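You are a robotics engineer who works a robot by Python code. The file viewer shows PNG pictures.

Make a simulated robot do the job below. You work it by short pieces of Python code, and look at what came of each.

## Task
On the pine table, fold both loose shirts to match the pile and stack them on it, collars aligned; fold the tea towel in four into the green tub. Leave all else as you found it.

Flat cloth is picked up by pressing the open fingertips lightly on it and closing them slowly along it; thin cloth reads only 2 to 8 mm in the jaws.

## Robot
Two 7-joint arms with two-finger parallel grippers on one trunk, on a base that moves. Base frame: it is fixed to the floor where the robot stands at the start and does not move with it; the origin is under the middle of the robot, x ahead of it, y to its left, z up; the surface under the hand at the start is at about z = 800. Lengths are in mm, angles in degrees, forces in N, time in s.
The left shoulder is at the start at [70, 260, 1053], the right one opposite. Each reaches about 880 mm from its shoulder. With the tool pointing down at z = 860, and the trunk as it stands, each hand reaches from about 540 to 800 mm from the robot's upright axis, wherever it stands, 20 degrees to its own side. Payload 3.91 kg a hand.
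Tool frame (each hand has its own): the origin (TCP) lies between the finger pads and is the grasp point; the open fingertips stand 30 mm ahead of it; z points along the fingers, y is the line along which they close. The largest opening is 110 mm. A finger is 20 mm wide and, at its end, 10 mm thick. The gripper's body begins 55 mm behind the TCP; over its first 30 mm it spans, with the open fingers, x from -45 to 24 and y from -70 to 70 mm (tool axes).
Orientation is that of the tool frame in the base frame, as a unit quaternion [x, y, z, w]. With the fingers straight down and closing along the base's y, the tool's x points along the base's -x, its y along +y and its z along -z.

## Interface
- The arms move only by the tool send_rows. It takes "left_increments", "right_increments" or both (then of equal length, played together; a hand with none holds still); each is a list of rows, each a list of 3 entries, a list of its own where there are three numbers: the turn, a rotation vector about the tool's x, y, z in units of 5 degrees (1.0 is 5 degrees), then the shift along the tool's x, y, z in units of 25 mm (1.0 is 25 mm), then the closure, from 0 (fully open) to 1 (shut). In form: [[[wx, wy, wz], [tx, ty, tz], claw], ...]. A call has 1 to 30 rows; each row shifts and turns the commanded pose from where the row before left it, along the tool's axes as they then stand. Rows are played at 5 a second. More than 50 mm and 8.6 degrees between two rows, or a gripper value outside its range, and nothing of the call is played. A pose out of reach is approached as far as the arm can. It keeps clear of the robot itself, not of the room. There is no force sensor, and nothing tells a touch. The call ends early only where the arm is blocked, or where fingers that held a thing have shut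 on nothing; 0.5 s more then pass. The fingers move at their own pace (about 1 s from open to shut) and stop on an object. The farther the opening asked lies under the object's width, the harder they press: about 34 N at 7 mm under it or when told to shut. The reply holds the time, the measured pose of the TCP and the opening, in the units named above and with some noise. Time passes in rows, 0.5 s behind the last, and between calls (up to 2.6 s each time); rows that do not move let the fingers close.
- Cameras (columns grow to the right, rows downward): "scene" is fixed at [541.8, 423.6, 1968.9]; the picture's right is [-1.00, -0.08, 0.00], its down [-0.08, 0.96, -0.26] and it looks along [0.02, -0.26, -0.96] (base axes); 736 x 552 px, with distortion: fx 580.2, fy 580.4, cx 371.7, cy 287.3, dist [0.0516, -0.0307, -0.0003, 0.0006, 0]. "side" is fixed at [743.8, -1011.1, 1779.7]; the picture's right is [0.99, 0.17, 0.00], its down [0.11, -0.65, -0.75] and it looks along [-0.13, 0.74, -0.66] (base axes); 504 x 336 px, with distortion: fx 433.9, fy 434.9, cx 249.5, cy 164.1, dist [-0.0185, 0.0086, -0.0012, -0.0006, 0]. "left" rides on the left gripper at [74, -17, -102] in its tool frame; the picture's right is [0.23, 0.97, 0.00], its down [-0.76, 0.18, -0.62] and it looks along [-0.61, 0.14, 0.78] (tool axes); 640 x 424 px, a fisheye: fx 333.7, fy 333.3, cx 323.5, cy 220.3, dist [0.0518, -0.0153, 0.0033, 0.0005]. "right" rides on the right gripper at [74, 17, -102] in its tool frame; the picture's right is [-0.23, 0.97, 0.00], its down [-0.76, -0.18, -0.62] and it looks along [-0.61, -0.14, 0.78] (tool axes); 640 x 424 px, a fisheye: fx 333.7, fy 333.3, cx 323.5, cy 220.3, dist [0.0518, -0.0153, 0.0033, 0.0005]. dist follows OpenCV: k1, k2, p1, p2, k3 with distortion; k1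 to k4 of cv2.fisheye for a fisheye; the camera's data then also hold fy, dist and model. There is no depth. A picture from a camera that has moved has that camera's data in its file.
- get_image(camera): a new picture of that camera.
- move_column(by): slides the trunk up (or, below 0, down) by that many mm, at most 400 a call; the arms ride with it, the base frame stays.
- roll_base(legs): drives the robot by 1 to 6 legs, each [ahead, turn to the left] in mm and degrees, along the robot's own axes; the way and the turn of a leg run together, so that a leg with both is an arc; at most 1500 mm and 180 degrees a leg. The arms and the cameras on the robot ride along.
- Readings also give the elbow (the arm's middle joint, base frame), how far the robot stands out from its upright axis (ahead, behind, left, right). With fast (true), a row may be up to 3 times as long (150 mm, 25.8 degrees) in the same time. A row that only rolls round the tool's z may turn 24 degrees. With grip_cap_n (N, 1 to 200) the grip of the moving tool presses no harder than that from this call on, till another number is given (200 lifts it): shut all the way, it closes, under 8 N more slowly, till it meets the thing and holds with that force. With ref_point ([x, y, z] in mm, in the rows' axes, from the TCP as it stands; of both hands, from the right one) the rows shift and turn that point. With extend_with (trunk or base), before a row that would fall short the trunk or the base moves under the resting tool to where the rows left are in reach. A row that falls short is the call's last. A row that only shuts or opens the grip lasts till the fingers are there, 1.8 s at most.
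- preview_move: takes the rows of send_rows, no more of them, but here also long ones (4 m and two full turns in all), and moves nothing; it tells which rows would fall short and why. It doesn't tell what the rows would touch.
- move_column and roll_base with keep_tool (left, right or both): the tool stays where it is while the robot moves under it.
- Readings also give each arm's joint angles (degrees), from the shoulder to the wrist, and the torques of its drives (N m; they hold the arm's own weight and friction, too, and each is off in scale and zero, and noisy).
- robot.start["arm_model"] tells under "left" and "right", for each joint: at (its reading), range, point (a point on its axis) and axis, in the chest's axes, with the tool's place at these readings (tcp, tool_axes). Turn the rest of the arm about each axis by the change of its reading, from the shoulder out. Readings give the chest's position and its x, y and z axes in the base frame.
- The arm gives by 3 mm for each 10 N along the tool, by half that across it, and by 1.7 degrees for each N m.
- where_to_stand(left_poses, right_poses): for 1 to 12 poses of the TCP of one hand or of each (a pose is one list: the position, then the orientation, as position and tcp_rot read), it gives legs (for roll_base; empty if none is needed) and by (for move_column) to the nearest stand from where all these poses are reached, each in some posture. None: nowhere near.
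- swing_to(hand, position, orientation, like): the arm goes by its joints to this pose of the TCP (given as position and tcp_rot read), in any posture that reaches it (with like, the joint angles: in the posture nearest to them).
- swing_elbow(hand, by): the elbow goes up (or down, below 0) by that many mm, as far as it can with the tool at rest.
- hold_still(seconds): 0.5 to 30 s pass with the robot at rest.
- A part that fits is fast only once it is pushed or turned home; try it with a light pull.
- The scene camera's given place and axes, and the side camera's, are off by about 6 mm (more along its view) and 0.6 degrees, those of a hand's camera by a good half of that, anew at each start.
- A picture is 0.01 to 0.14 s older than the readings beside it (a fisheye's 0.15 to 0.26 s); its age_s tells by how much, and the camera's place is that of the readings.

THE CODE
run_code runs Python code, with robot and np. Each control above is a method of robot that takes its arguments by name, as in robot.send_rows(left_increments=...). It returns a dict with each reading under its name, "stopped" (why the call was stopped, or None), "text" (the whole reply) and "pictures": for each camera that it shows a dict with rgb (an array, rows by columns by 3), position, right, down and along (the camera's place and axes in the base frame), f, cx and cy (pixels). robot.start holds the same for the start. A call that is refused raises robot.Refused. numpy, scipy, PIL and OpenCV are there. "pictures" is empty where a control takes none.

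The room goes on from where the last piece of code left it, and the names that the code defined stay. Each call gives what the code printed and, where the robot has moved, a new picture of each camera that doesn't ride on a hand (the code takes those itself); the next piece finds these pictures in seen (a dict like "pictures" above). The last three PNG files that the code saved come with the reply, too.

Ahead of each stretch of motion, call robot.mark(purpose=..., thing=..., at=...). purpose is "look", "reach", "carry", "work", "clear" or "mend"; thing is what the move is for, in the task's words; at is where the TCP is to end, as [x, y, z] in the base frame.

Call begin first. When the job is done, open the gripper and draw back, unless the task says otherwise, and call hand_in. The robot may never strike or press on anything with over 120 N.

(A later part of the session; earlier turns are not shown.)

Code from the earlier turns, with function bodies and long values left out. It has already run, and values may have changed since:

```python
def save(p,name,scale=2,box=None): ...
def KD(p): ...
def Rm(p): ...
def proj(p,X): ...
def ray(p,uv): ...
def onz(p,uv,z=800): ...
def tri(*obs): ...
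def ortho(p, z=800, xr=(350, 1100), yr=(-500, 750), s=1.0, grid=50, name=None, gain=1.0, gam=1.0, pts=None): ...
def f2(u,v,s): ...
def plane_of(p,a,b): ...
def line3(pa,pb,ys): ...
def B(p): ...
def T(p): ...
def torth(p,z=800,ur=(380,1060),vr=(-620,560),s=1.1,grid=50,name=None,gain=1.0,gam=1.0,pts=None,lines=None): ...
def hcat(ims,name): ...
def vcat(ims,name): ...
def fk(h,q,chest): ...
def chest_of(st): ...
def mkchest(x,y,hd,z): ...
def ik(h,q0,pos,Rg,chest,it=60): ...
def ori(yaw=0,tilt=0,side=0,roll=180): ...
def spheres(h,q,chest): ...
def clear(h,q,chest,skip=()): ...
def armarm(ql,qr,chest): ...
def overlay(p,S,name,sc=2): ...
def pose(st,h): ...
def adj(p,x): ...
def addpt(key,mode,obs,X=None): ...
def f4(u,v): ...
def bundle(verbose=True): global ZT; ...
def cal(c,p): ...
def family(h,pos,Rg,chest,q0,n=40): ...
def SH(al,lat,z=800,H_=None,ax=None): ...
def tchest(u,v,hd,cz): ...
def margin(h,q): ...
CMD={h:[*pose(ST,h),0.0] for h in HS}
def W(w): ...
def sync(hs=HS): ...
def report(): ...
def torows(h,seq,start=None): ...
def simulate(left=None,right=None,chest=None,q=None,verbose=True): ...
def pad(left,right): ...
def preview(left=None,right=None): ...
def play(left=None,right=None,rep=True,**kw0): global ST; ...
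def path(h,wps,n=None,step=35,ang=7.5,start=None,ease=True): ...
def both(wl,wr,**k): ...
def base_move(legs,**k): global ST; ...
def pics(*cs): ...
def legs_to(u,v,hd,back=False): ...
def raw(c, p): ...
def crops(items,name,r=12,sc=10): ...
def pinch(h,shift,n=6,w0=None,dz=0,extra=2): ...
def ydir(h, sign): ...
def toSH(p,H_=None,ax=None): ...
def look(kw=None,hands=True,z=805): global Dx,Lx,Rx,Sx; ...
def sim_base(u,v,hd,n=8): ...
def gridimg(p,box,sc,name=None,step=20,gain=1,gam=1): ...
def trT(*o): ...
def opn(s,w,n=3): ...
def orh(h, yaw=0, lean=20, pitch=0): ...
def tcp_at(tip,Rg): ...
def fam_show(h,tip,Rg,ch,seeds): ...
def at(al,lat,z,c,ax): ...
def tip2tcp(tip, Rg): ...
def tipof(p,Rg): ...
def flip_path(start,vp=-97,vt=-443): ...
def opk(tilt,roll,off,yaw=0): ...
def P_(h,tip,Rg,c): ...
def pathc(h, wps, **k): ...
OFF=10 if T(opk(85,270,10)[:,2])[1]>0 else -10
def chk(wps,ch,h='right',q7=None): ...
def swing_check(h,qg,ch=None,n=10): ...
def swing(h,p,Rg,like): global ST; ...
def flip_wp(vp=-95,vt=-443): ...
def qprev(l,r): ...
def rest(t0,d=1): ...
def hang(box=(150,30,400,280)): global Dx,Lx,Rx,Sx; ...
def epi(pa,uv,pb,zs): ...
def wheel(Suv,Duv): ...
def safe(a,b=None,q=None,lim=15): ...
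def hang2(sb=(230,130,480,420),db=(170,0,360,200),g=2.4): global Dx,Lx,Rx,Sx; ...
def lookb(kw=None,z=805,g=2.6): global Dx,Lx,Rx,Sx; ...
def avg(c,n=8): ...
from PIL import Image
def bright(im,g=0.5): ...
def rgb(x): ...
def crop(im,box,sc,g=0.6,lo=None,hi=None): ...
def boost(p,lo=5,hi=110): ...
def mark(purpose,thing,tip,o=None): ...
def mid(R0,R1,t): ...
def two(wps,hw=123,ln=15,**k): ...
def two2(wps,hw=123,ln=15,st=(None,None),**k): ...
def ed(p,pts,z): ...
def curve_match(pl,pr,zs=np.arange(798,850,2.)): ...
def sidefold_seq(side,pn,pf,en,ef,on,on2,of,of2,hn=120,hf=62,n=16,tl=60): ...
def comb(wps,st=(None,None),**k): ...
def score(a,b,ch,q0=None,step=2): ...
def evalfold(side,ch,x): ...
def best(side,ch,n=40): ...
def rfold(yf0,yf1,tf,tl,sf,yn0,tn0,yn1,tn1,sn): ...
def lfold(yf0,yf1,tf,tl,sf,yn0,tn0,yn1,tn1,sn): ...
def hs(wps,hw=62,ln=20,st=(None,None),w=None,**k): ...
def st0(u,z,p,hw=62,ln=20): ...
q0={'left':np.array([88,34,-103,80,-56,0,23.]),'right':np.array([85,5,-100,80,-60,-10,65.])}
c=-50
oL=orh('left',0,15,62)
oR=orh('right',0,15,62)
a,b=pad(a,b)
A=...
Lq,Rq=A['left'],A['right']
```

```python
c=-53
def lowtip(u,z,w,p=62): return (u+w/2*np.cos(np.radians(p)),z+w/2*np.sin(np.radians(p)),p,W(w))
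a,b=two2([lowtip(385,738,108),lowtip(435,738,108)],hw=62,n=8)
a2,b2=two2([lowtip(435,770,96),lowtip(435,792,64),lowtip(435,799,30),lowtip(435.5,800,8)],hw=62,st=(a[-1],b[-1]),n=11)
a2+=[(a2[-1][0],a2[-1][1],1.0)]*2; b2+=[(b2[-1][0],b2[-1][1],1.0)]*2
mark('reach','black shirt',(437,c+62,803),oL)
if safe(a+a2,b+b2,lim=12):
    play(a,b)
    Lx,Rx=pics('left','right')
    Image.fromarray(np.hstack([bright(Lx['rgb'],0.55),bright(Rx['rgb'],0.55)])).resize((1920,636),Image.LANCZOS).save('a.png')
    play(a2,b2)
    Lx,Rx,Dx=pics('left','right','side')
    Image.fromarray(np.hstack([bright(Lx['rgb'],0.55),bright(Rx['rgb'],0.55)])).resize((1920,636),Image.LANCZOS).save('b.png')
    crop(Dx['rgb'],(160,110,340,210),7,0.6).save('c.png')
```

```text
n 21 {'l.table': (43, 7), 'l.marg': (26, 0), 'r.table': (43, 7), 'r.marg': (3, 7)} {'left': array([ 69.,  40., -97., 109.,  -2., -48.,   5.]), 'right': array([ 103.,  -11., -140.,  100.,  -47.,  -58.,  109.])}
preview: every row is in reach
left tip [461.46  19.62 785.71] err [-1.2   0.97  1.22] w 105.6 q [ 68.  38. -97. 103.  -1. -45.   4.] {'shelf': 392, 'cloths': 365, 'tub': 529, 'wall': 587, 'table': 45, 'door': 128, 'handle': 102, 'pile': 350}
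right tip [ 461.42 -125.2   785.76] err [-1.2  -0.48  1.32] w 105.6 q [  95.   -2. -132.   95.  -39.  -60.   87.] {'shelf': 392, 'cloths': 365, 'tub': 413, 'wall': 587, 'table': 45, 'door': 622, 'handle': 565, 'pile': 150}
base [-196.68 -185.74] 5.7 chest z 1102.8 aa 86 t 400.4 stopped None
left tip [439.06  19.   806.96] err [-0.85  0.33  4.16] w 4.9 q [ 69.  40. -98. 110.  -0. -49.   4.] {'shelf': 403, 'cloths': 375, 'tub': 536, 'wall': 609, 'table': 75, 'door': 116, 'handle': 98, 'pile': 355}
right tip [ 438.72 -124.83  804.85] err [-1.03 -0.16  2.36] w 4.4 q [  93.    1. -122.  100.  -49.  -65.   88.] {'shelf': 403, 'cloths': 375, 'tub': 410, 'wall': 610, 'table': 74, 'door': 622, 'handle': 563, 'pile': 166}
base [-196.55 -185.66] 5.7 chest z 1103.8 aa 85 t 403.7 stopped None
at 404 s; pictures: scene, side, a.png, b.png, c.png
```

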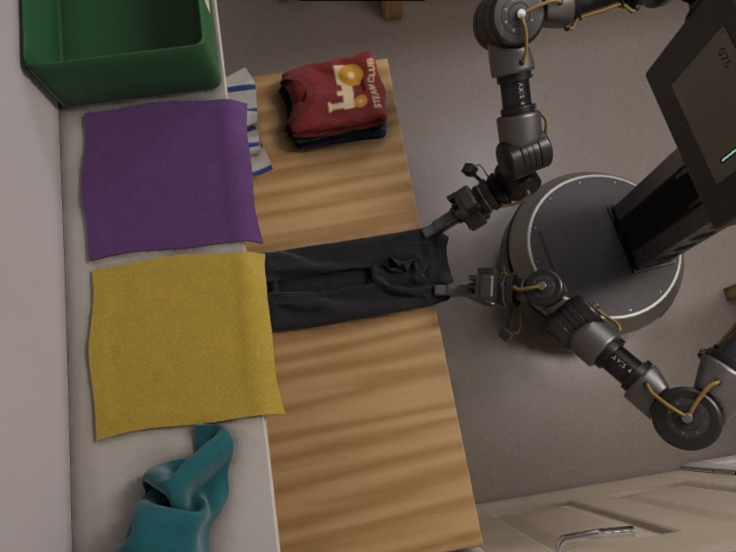

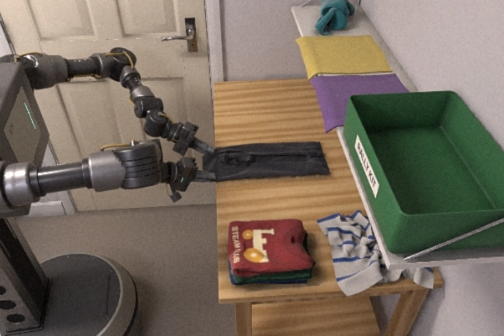

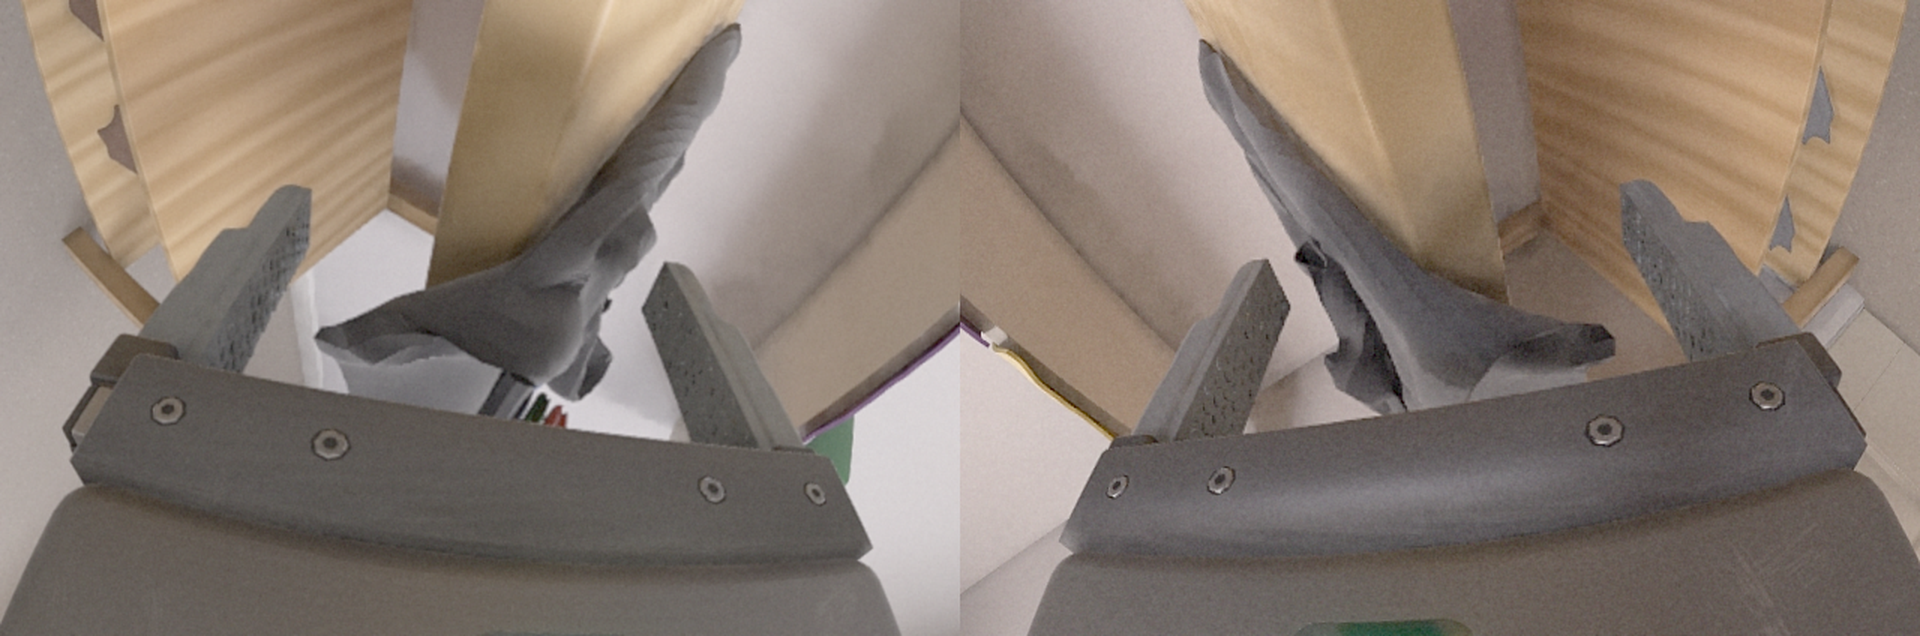

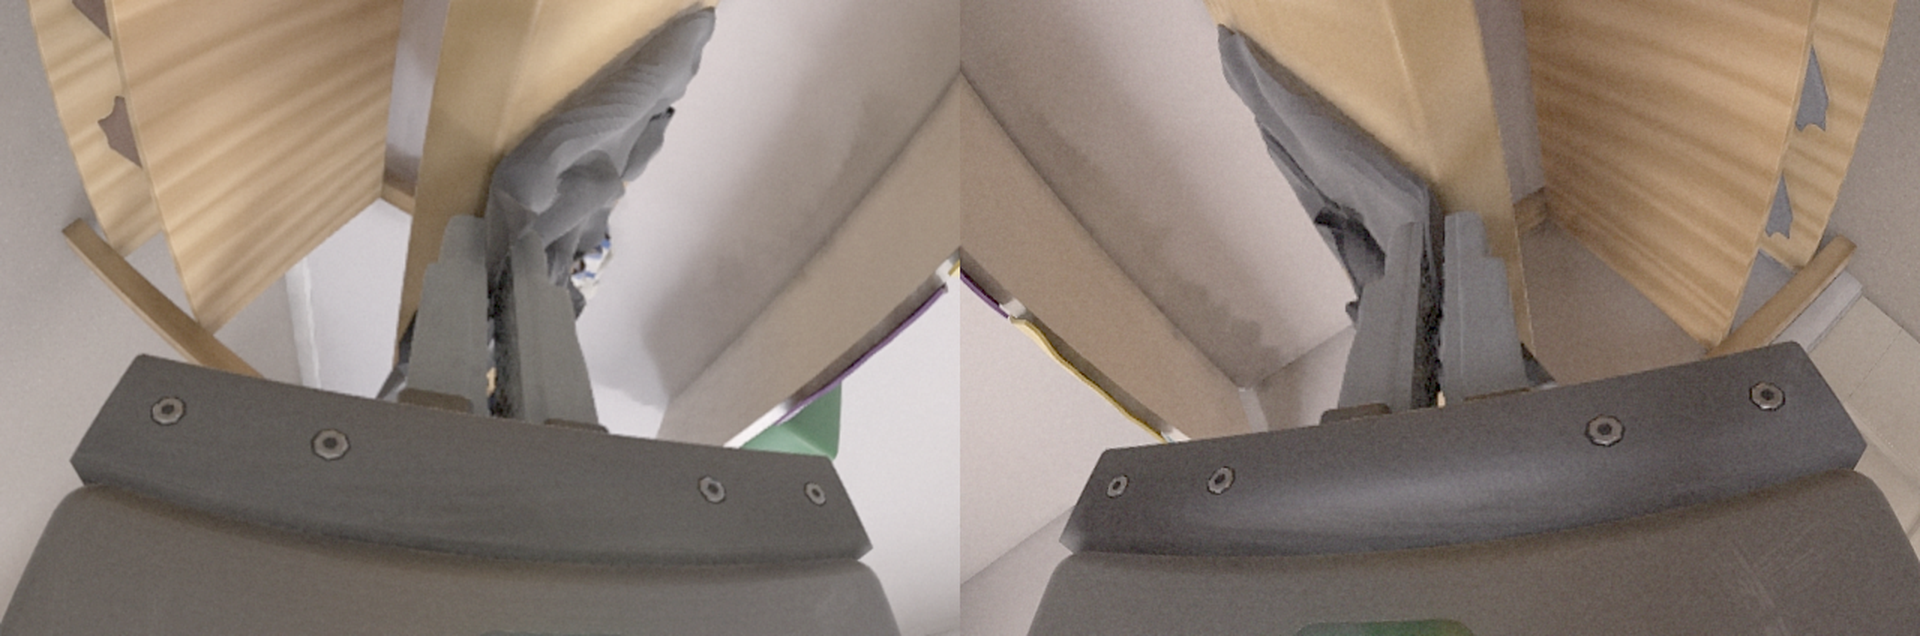

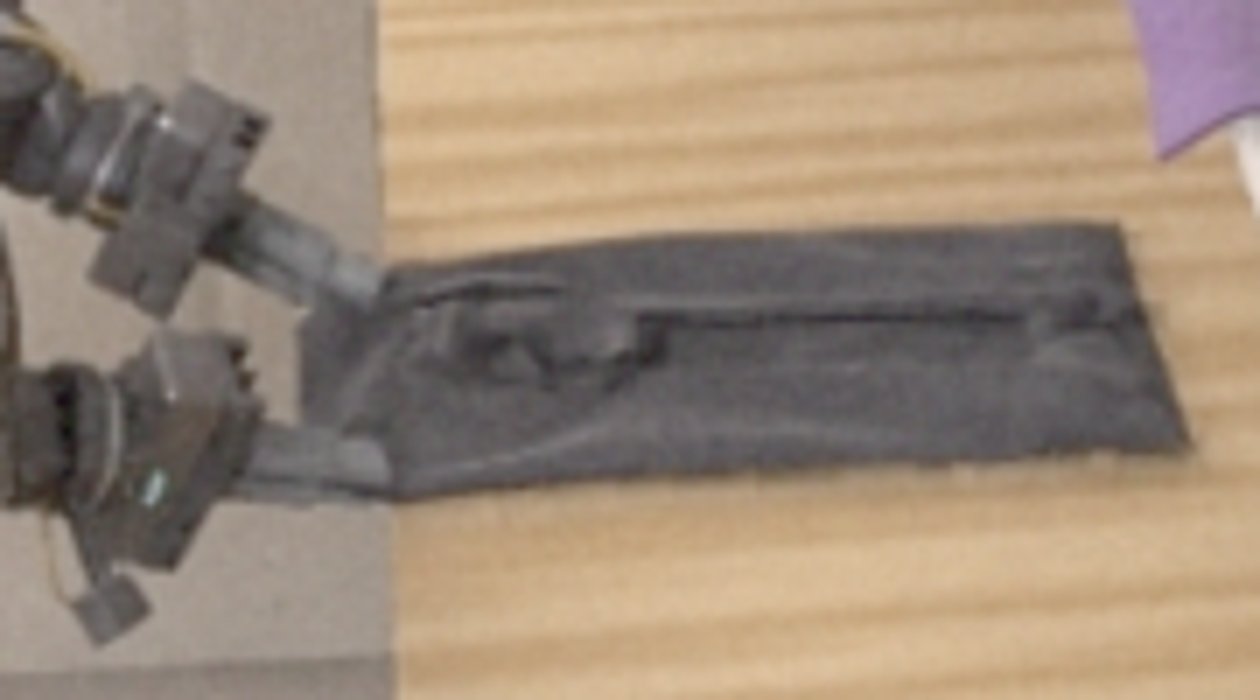

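```python
a,b=hs([(428,830,62),(402,900,56),(385,968,46)],ln=15,n=13)
mark('work','black shirt',(385,c+62,968),orh('left',0,15,46))
if safe(a,b,lim=12):
    play(a,b)
    A={c_:avg(c_,4) for c_ in ['scene','side']}
    torth(boost(A['scene'],5,90),z=808,name='a.png',ur=(340,800),vr=(-220,100),s=2,grid=20)
    crop(A['side']['rgb'],(160,80,340,210),7,0.6).save('c.png')
```

```text
n 13 {'l.marg': (19, 12), 'r.marg': (2, 9)} {'left': array([101.,  37., -89., 121., -65., -28.,  67.]), 'right': array([107.,   6., -94., 110., -82., -33., 105.])}
preview: every row is in reach
left tip [385.07  19.7  966.81] err [-1.82  0.9   0.57] w 4.7 q [102.  37. -88. 122. -66. -28.  68.] {'shelf': 380, 'cloths': 350, 'tub': 511, 'wall': 654, 'table': 228, 'door': 128, 'handle': 130, 'pile': 389}
right tip [ 384.76 -124.1   966.75] err [-2.19  0.46  0.47] w 4.2 q [ 116.    4. -105.  112.  -71.  -29.  108.] {'shelf': 380, 'cloths': 350, 'tub': 428, 'wall': 654, 'table': 227, 'door': 622, 'handle': 558, 'pile': 246}
base [-196.68 -185.74] 5.7 chest z 1103.1 aa 87 t 406.8 stopped None
at 407 s; pictures: scene, side, a.png, c.png
```

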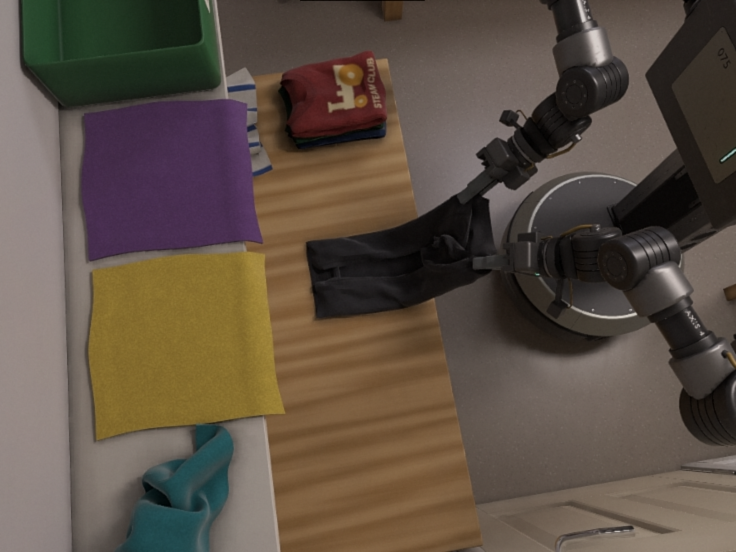

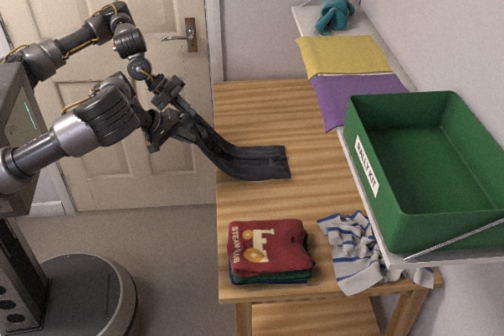

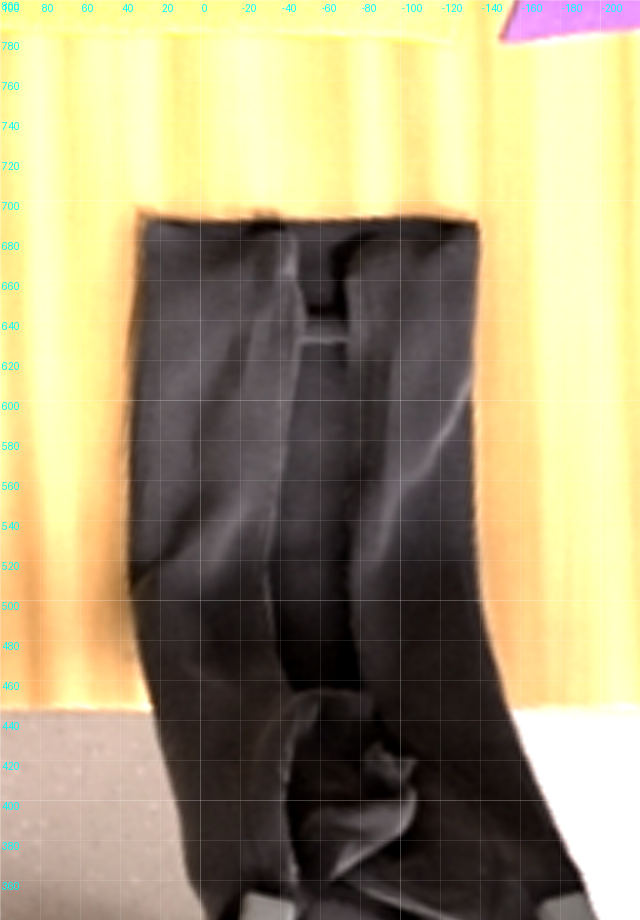

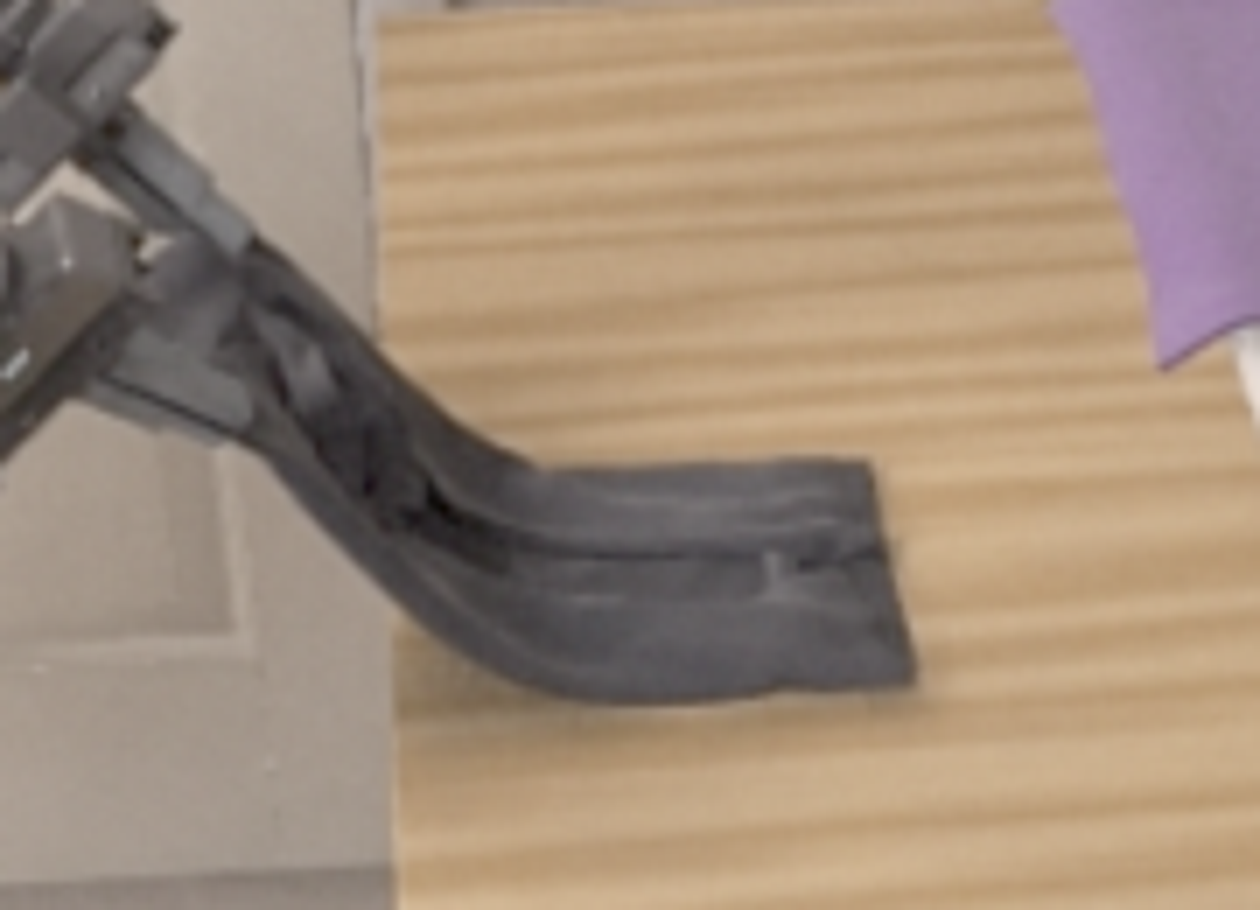

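```python
c=-57
a,b=hs([(356,970,46)],ln=15,n=4)
if safe(a,b,lim=12):
    play(a,b)
    mark('work','black shirt',(500,c+62+14,970),orh('left',0,15,46))
    base_move([[142.,0.]])
    A={c_:avg(c_,4) for c_ in ['scene','side']}
    torth(boost(A['scene'],5,90),z=808,name='a.png',ur=(340,800),vr=(-220,100),s=2,grid=20)
    crop(A['side']['rgb'],(160,80,340,210),7,0.6).save('c.png')
```

```text
n 4 {'l.marg': (15, 3), 'r.marg': (10, 2)} {'left': array([103.,  37., -89., 128., -69., -29.,  75.]), 'right': array([ 118.,    3., -105.,  118.,  -74.,  -29.,  116.])}
preview: every row is in reach
left tip [356.36  15.53 968.77] err [-1.58  0.74  0.47] w 4.7 q [104.  37. -90. 128. -68. -29.  76.] {'shelf': 409, 'cloths': 379, 'tub': 531, 'wall': 683, 'table': 248, 'door': 129, 'handle': 141, 'pile': 394}
right tip [ 355.91 -128.86  969.02] err [-2.   -0.31  0.77] w 4.2 q [ 121.    2. -109.  118.  -70.  -28.  117.] {'shelf': 409, 'cloths': 379, 'tub': 453, 'wall': 683, 'table': 249, 'door': 626, 'handle': 562, 'pile': 266}
base [-196.68 -185.74] 5.7 chest z 1102.1 aa 86 t 409.0 stopped None
left tip [497.26  31.1  967.61] err [0. 0. 0.] w 4.7 q [104.  37. -90. 128. -68. -29.  76.] {'shelf': 268, 'cloths': 238, 'tub': 439, 'wall': 541, 'table': 177, 'door': 114, 'handle': 109, 'pile': 382}
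right tip [ 497.4  -113.13  967.79] err [0. 0. 0.] w 4.2 q [ 121.    2. -109.  118.  -70.  -28.  117.] {'shelf': 268, 'cloths': 238, 'tub': 320, 'wall': 541, 'table': 177, 'door': 611, 'handle': 547, 'pile': 196}
base [ -60.21 -169.57] 5.9 chest z 1102.0 aa 86 t 410.8 stopped None
at 411 s; pictures: scene, side, a.png, c.png
```

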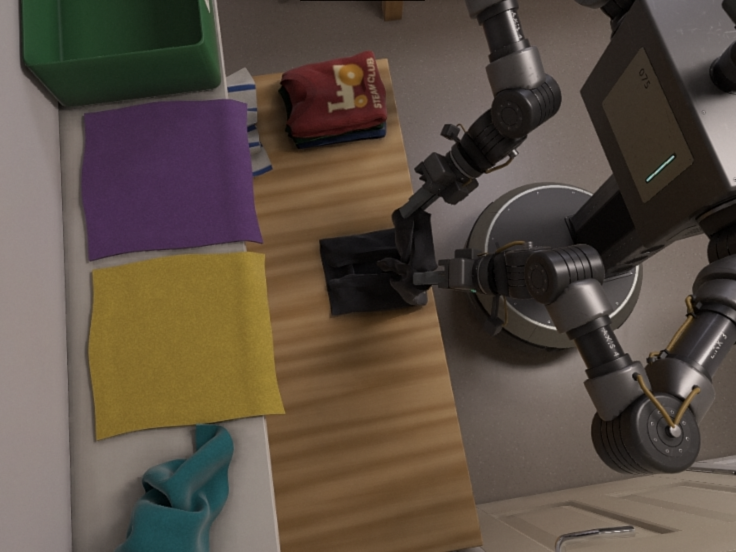

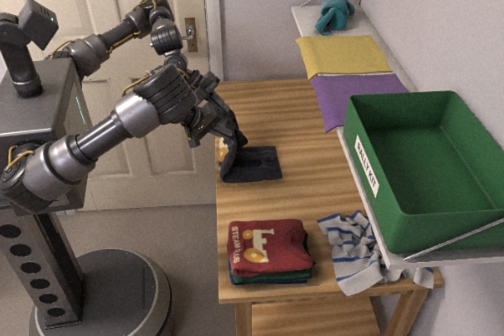

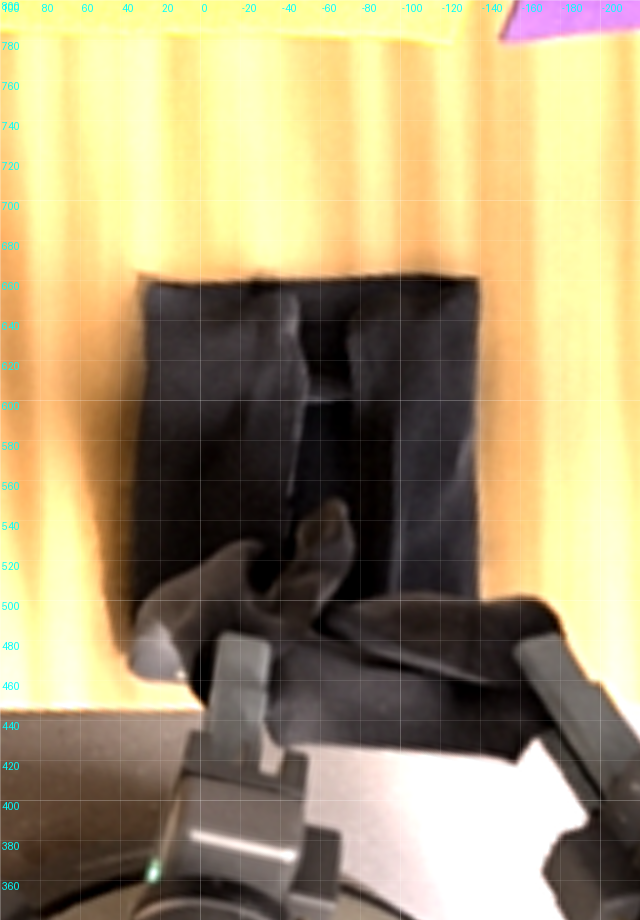

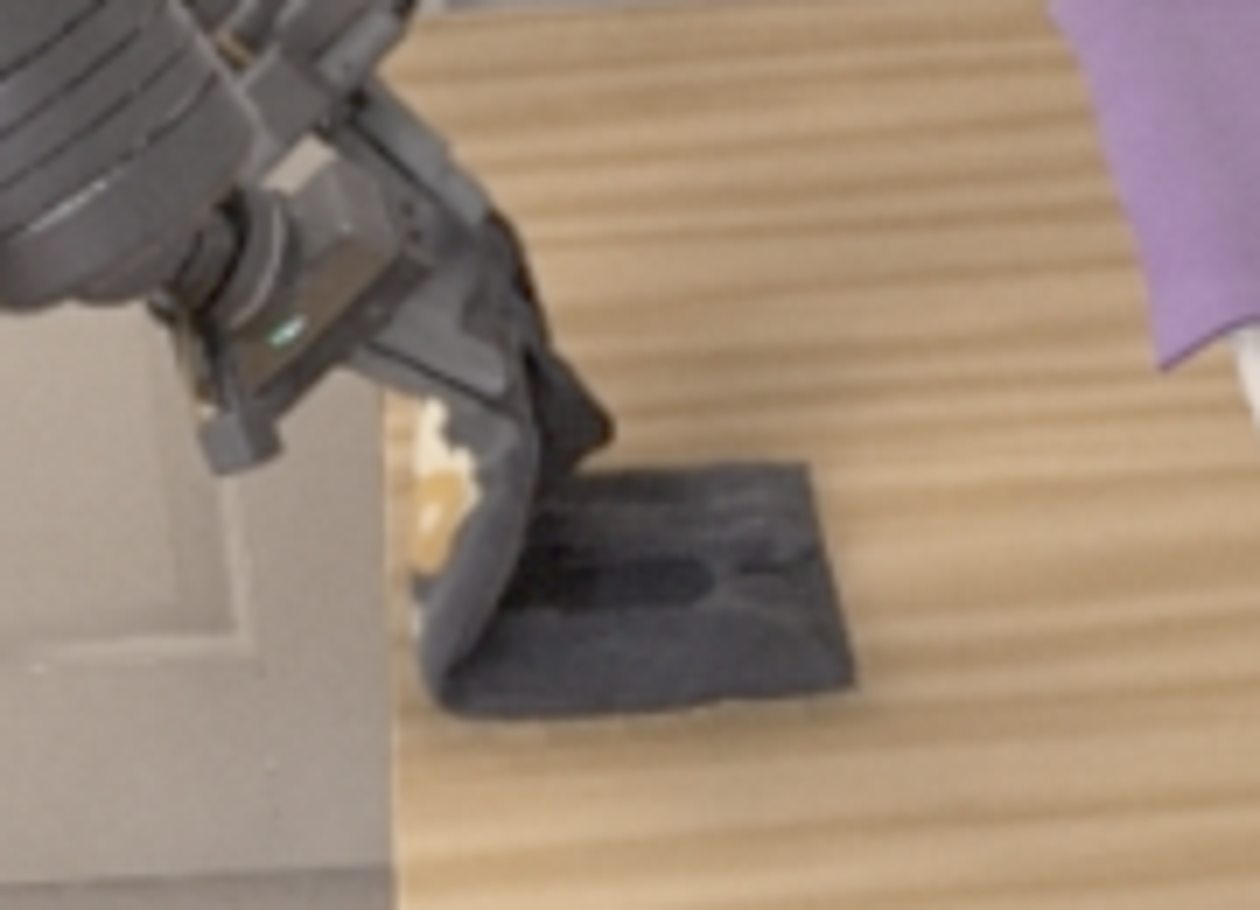

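```python
c=-53
a,b=hs([(550,942,32),(590,897,17),(607,852,6)],ln=17,n=13)
mark('work','black shirt',(607,c+62,852),orh('left',0,17,6))
if safe(a,b,lim=12):
    play(a,b)
    A={c_:avg(c_,4) for c_ in ['scene','side','left','right']}
    hcat([torth(boost(A['scene'],5,120),z=815,ur=(420,720),vr=(-200,100),s=2.4,grid=20),torth(boost(A['side'],10,170),z=812,ur=(420,720),vr=(-200,100),s=2.4,grid=20)],'a.png')
    Image.fromarray(np.hstack([bright(A['left']['rgb'],0.55),bright(A['right']['rgb'],0.55)])).resize((1920,636),Image.LANCZOS).save('b.png')
```

```text
n 13 {'l.marg': (13, 12), 'r.marg': (16, 0)} {'left': array([  97.,   12., -101.,   53.,  -71.,   21.,   39.]), 'right': array([ 102.,    3., -113.,   62.,  -57.,   22.,   71.])}
preview: every row is in reach
left tip [606.61  18.11 850.37] err [-0.73 -0.61  1.27] w 4.7 q [  97.   11. -100.   53.  -72.   20.   38.] {'shelf': 115, 'cloths': 85, 'tub': 370, 'wall': 353, 'table': 114, 'door': 266, 'handle': 218, 'pile': 351}
right tip [ 606.9  -125.25  850.78] err [-0.59 -0.7   1.67] w 4.2 q [ 102.    3. -113.   62.  -57.   22.   71.] {'shelf': 124, 'cloths': 94, 'tub': 185, 'wall': 353, 'table': 115, 'door': 626, 'handle': 582, 'pile': 123}
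base [ -60.31 -169.55] 5.9 chest z 1101.5 aa 93 t 414.4 stopped None
at 415 s; pictures: scene, side, a.png, b.png
```

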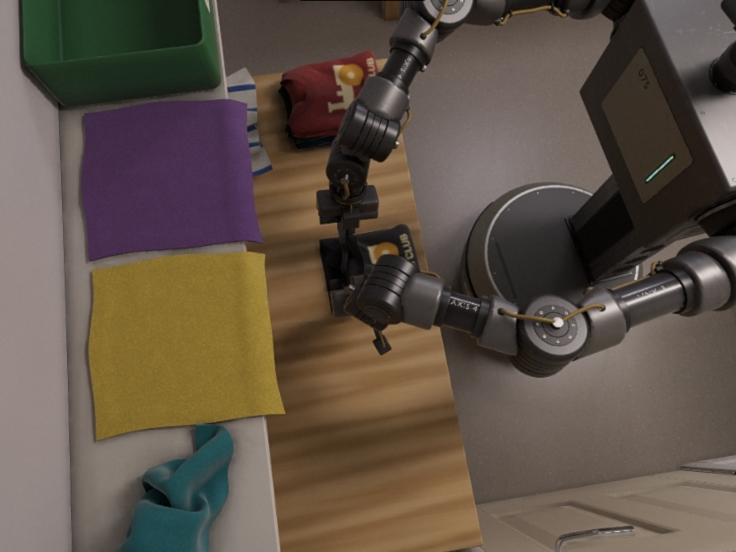

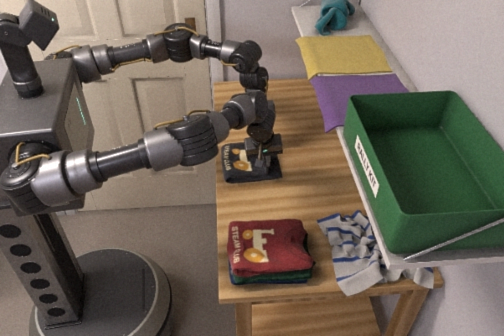

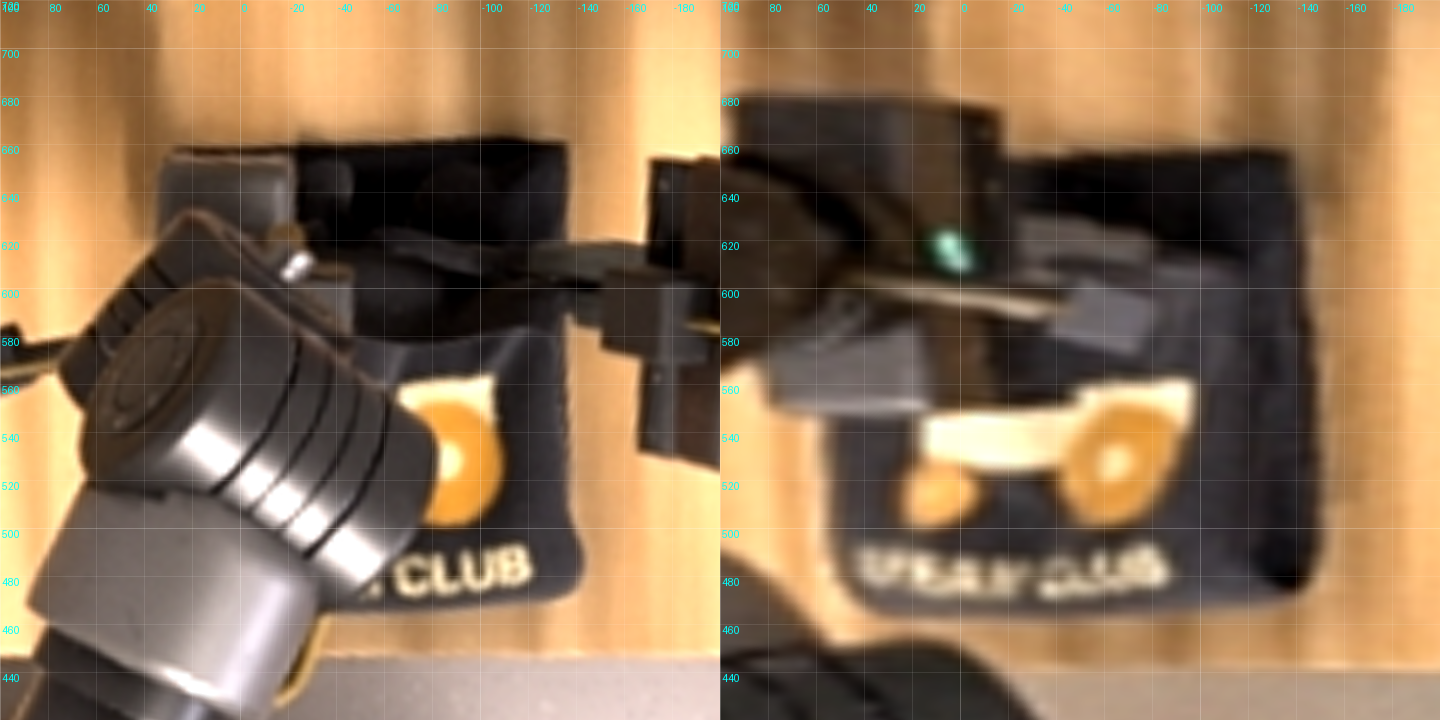

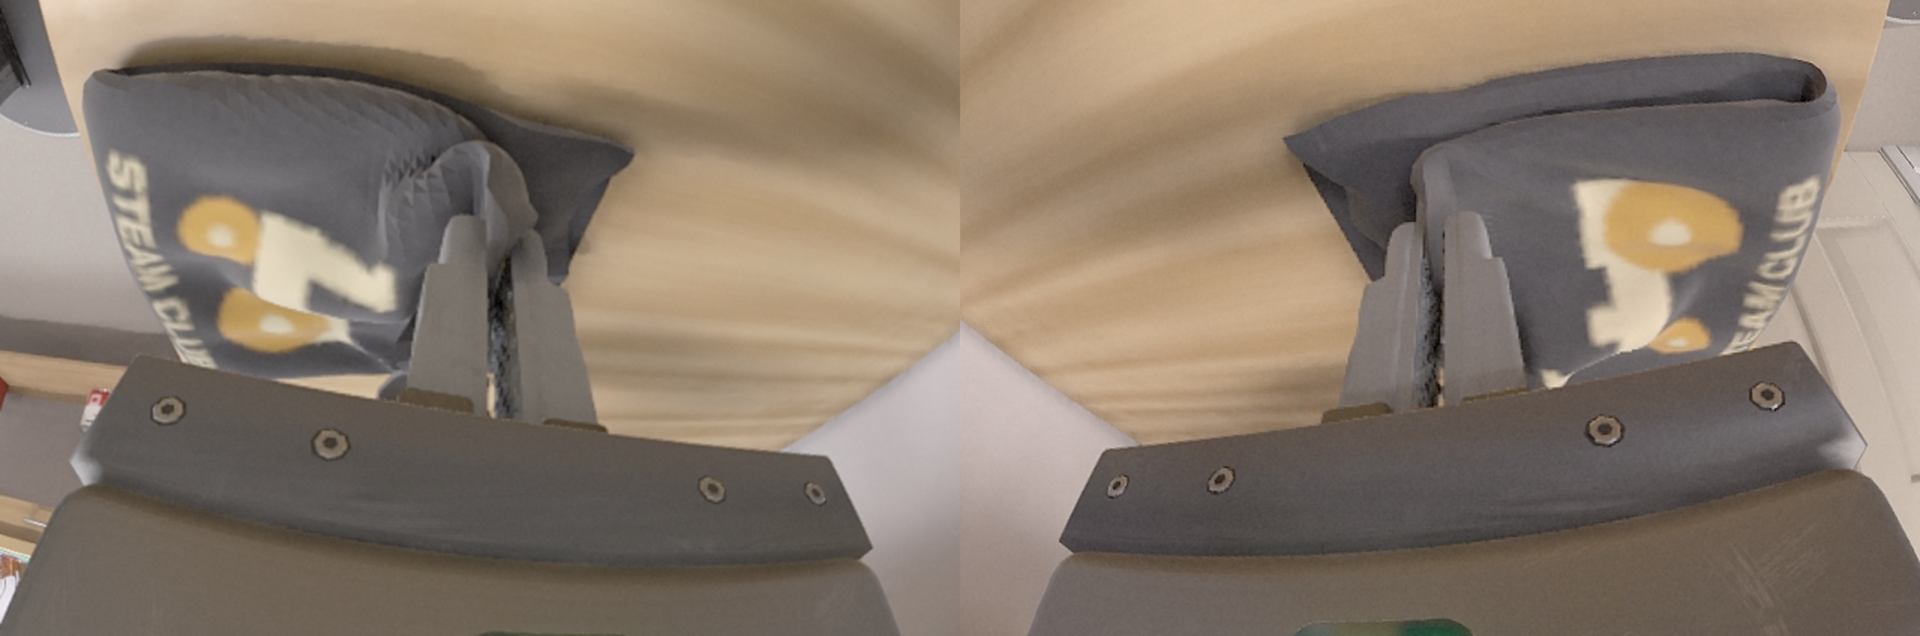

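```python
a,b=hs([(619,841,4)],ln=17,n=3)
a+=opn(a[-1],22,n=4); b+=opn(b[-1],22,n=4)
a2,b2=hs([(626,860,8),(648,861,14),(670,848,19),(690,836,23),(690,865,26),(660,900,30)],ln=17,st=(a[-1],b[-1]),n=17)
mark('clear','black shirt',(660,c+62,900),orh('left',0,17,30))
if safe(a+a2,b+b2,lim=12):
    play(a+a2,b+b2)
    A={c_:avg(c_,4) for c_ in ['scene','side','left','right']}
    hcat([torth(boost(A['scene'],5,120),z=818,ur=(420,720),vr=(-200,100),s=2.4,grid=20),torth(boost(A['side'],10,170),z=815,ur=(420,720),vr=(-200,100),s=2.4,grid=20)],'a.png')
    Image.fromarray(np.hstack([bright(A['left']['rgb'],0.55),bright(A['right']['rgb'],0.55)])).resize((1920,636),Image.LANCZOS).save('b.png')
```

```text
n 24 {'l.marg': (12, 0), 'r.marg': (23, 2)} {'left': array([ 97.,  21., -95.,  72., -57.,  -2.,  41.]), 'right': array([ 106.,    7., -114.,   74.,  -49.,   -2.,   73.])}
preview: every row is in reach
left tip [660.6   18.83 899.64] err [-1.06  0.22  2.05] w 21.6 q [ 98.  21. -95.  72. -56.  -2.  42.] {'shelf': 101, 'cloths': 77, 'tub': 349, 'wall': 347, 'table': 131, 'door': 206, 'handle': 164, 'pile': 355}
right tip [ 661.12 -125.15  898.85] err [-0.41 -0.73  1.35] w 22.1 q [ 106.    7. -113.   74.  -49.   -3.   72.] {'shelf': 102, 'cloths': 77, 'tub': 201, 'wall': 346, 'table': 129, 'door': 627, 'handle': 588, 'pile': 139}
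base [ -60.31 -169.55] 5.9 chest z 1101.7 aa 94 t 420.5 stopped None
at 421 s; pictures: scene, side, a.png, b.png
```

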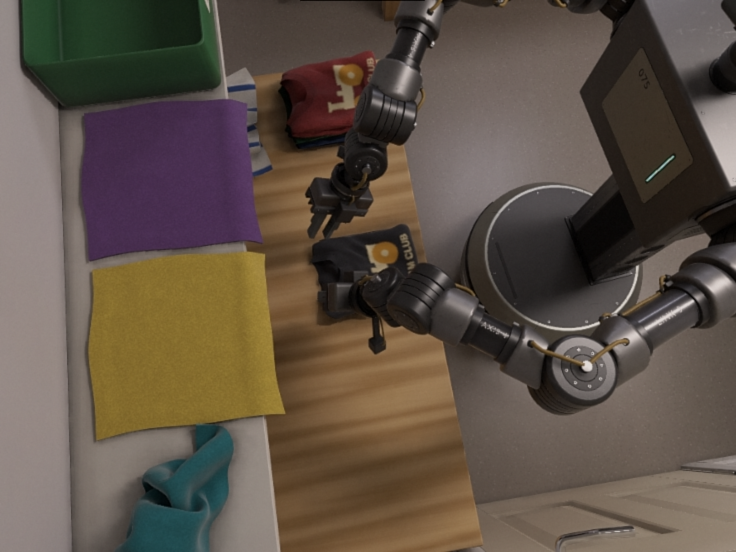

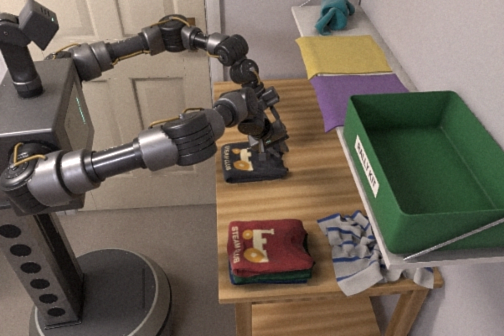

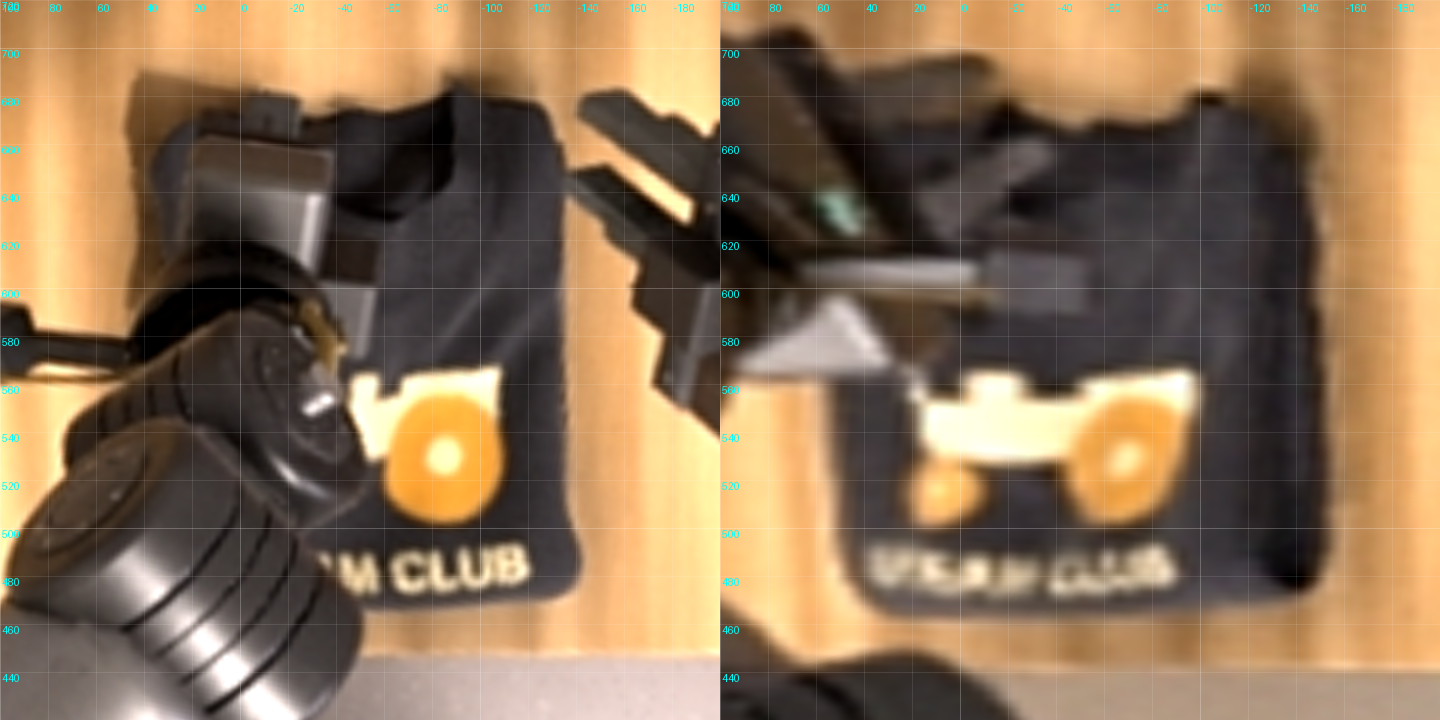

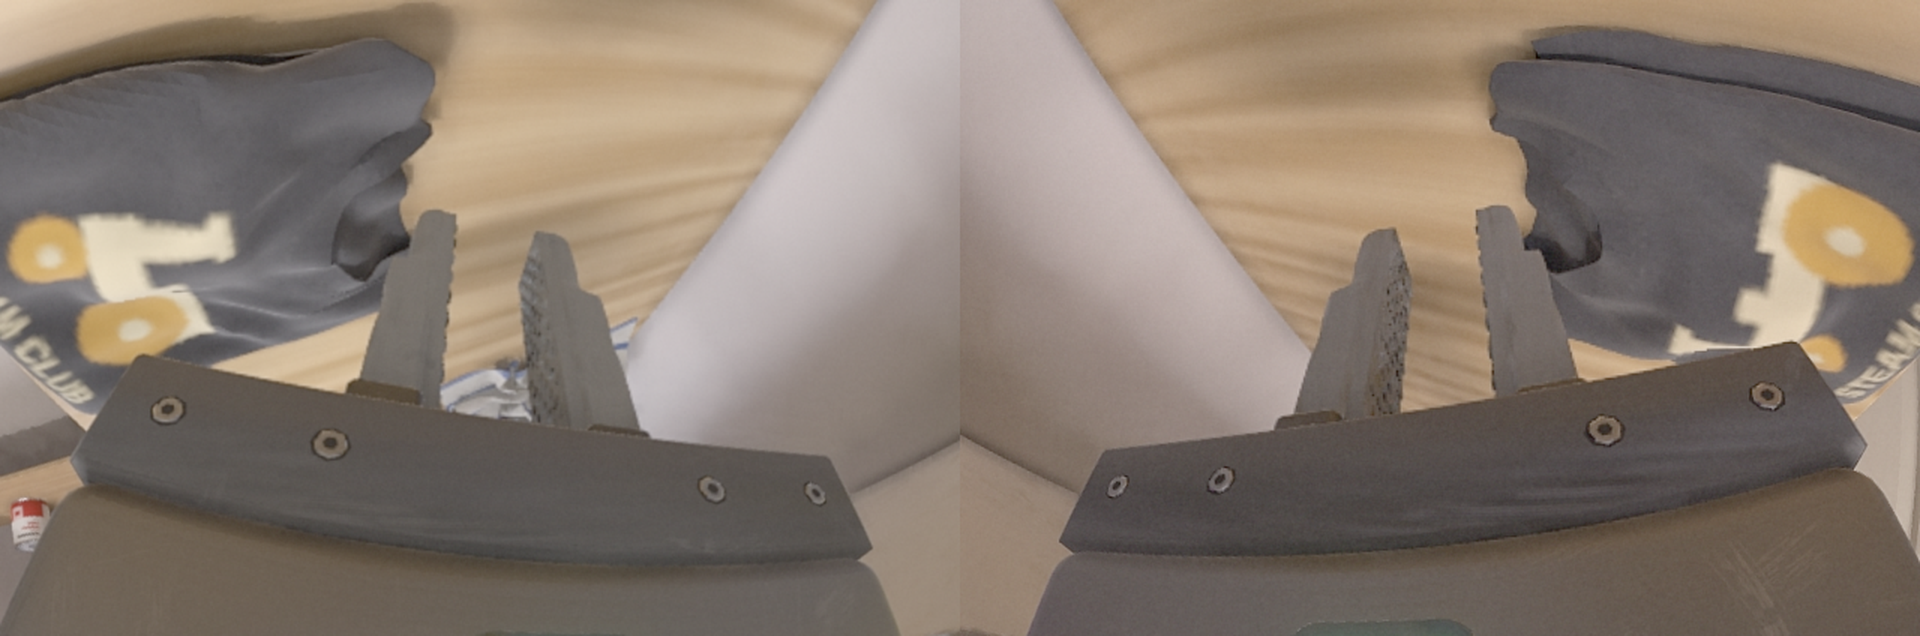

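```python
c=-50
a,b=hs([(580,885,14),(540,850,2),(536,816,0)],hw=56,ln=18,w=W(12),n=12); a+=[a[-1]]; b+=[b[-1]]
mark('reach','black shirt',(536,c+56,812),orh('left',0,18,0))
if safe(a,b,lim=12): play(a,b)
for r in (90,270): print(r,T(opk(82,r,OFF)[:,0]*100).round(0),T(opk(82,r,OFF)[:,2]*100).round(0))
print(T(orh('right',0,10,82)[:,0]*100).round(0),T(orh('right',0,10,82)[:,2]*100).round(0))
```

```text
n 13 {'l.marg': (11, 8), 'r.marg': (26, 7)} {'left': array([ 93.,  19., -97.,  72., -72.,  16.,  49.]), 'right': array([  99.,    7., -109.,   76.,  -56.,   17.,   80.])}
preview: every row is in reach
left tip [535.56  14.97 814.68] err [-0.61 -0.45  1.77] w 11.7 q [  95.   20. -100.   74.  -68.   18.   52.] {'shelf': 175, 'cloths': 146, 'tub': 401, 'wall': 413, 'table': 84, 'door': 215, 'handle': 165, 'pile': 345}
right tip [ 535.56 -115.97  813.88] err [-0.63 -0.59  0.97] w 12.2 q [  99.    7. -109.   76.  -56.   16.   80.] {'shelf': 181, 'cloths': 151, 'tub': 216, 'wall': 413, 'table': 83, 'door': 619, 'handle': 565, 'pile': 112}
base [ -60.31 -169.55] 5.9 chest z 1102.5 aa 84 t 423.6 stopped None
90 [17. 98. -2.] [ 98. -17. -14.]
270 [ 17. -98.  -2.] [ 98.  17. -14.]
[ 17. -98.  -2.] [ 98.  17. -14.]
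at 424 s; pictures: scene, side
```

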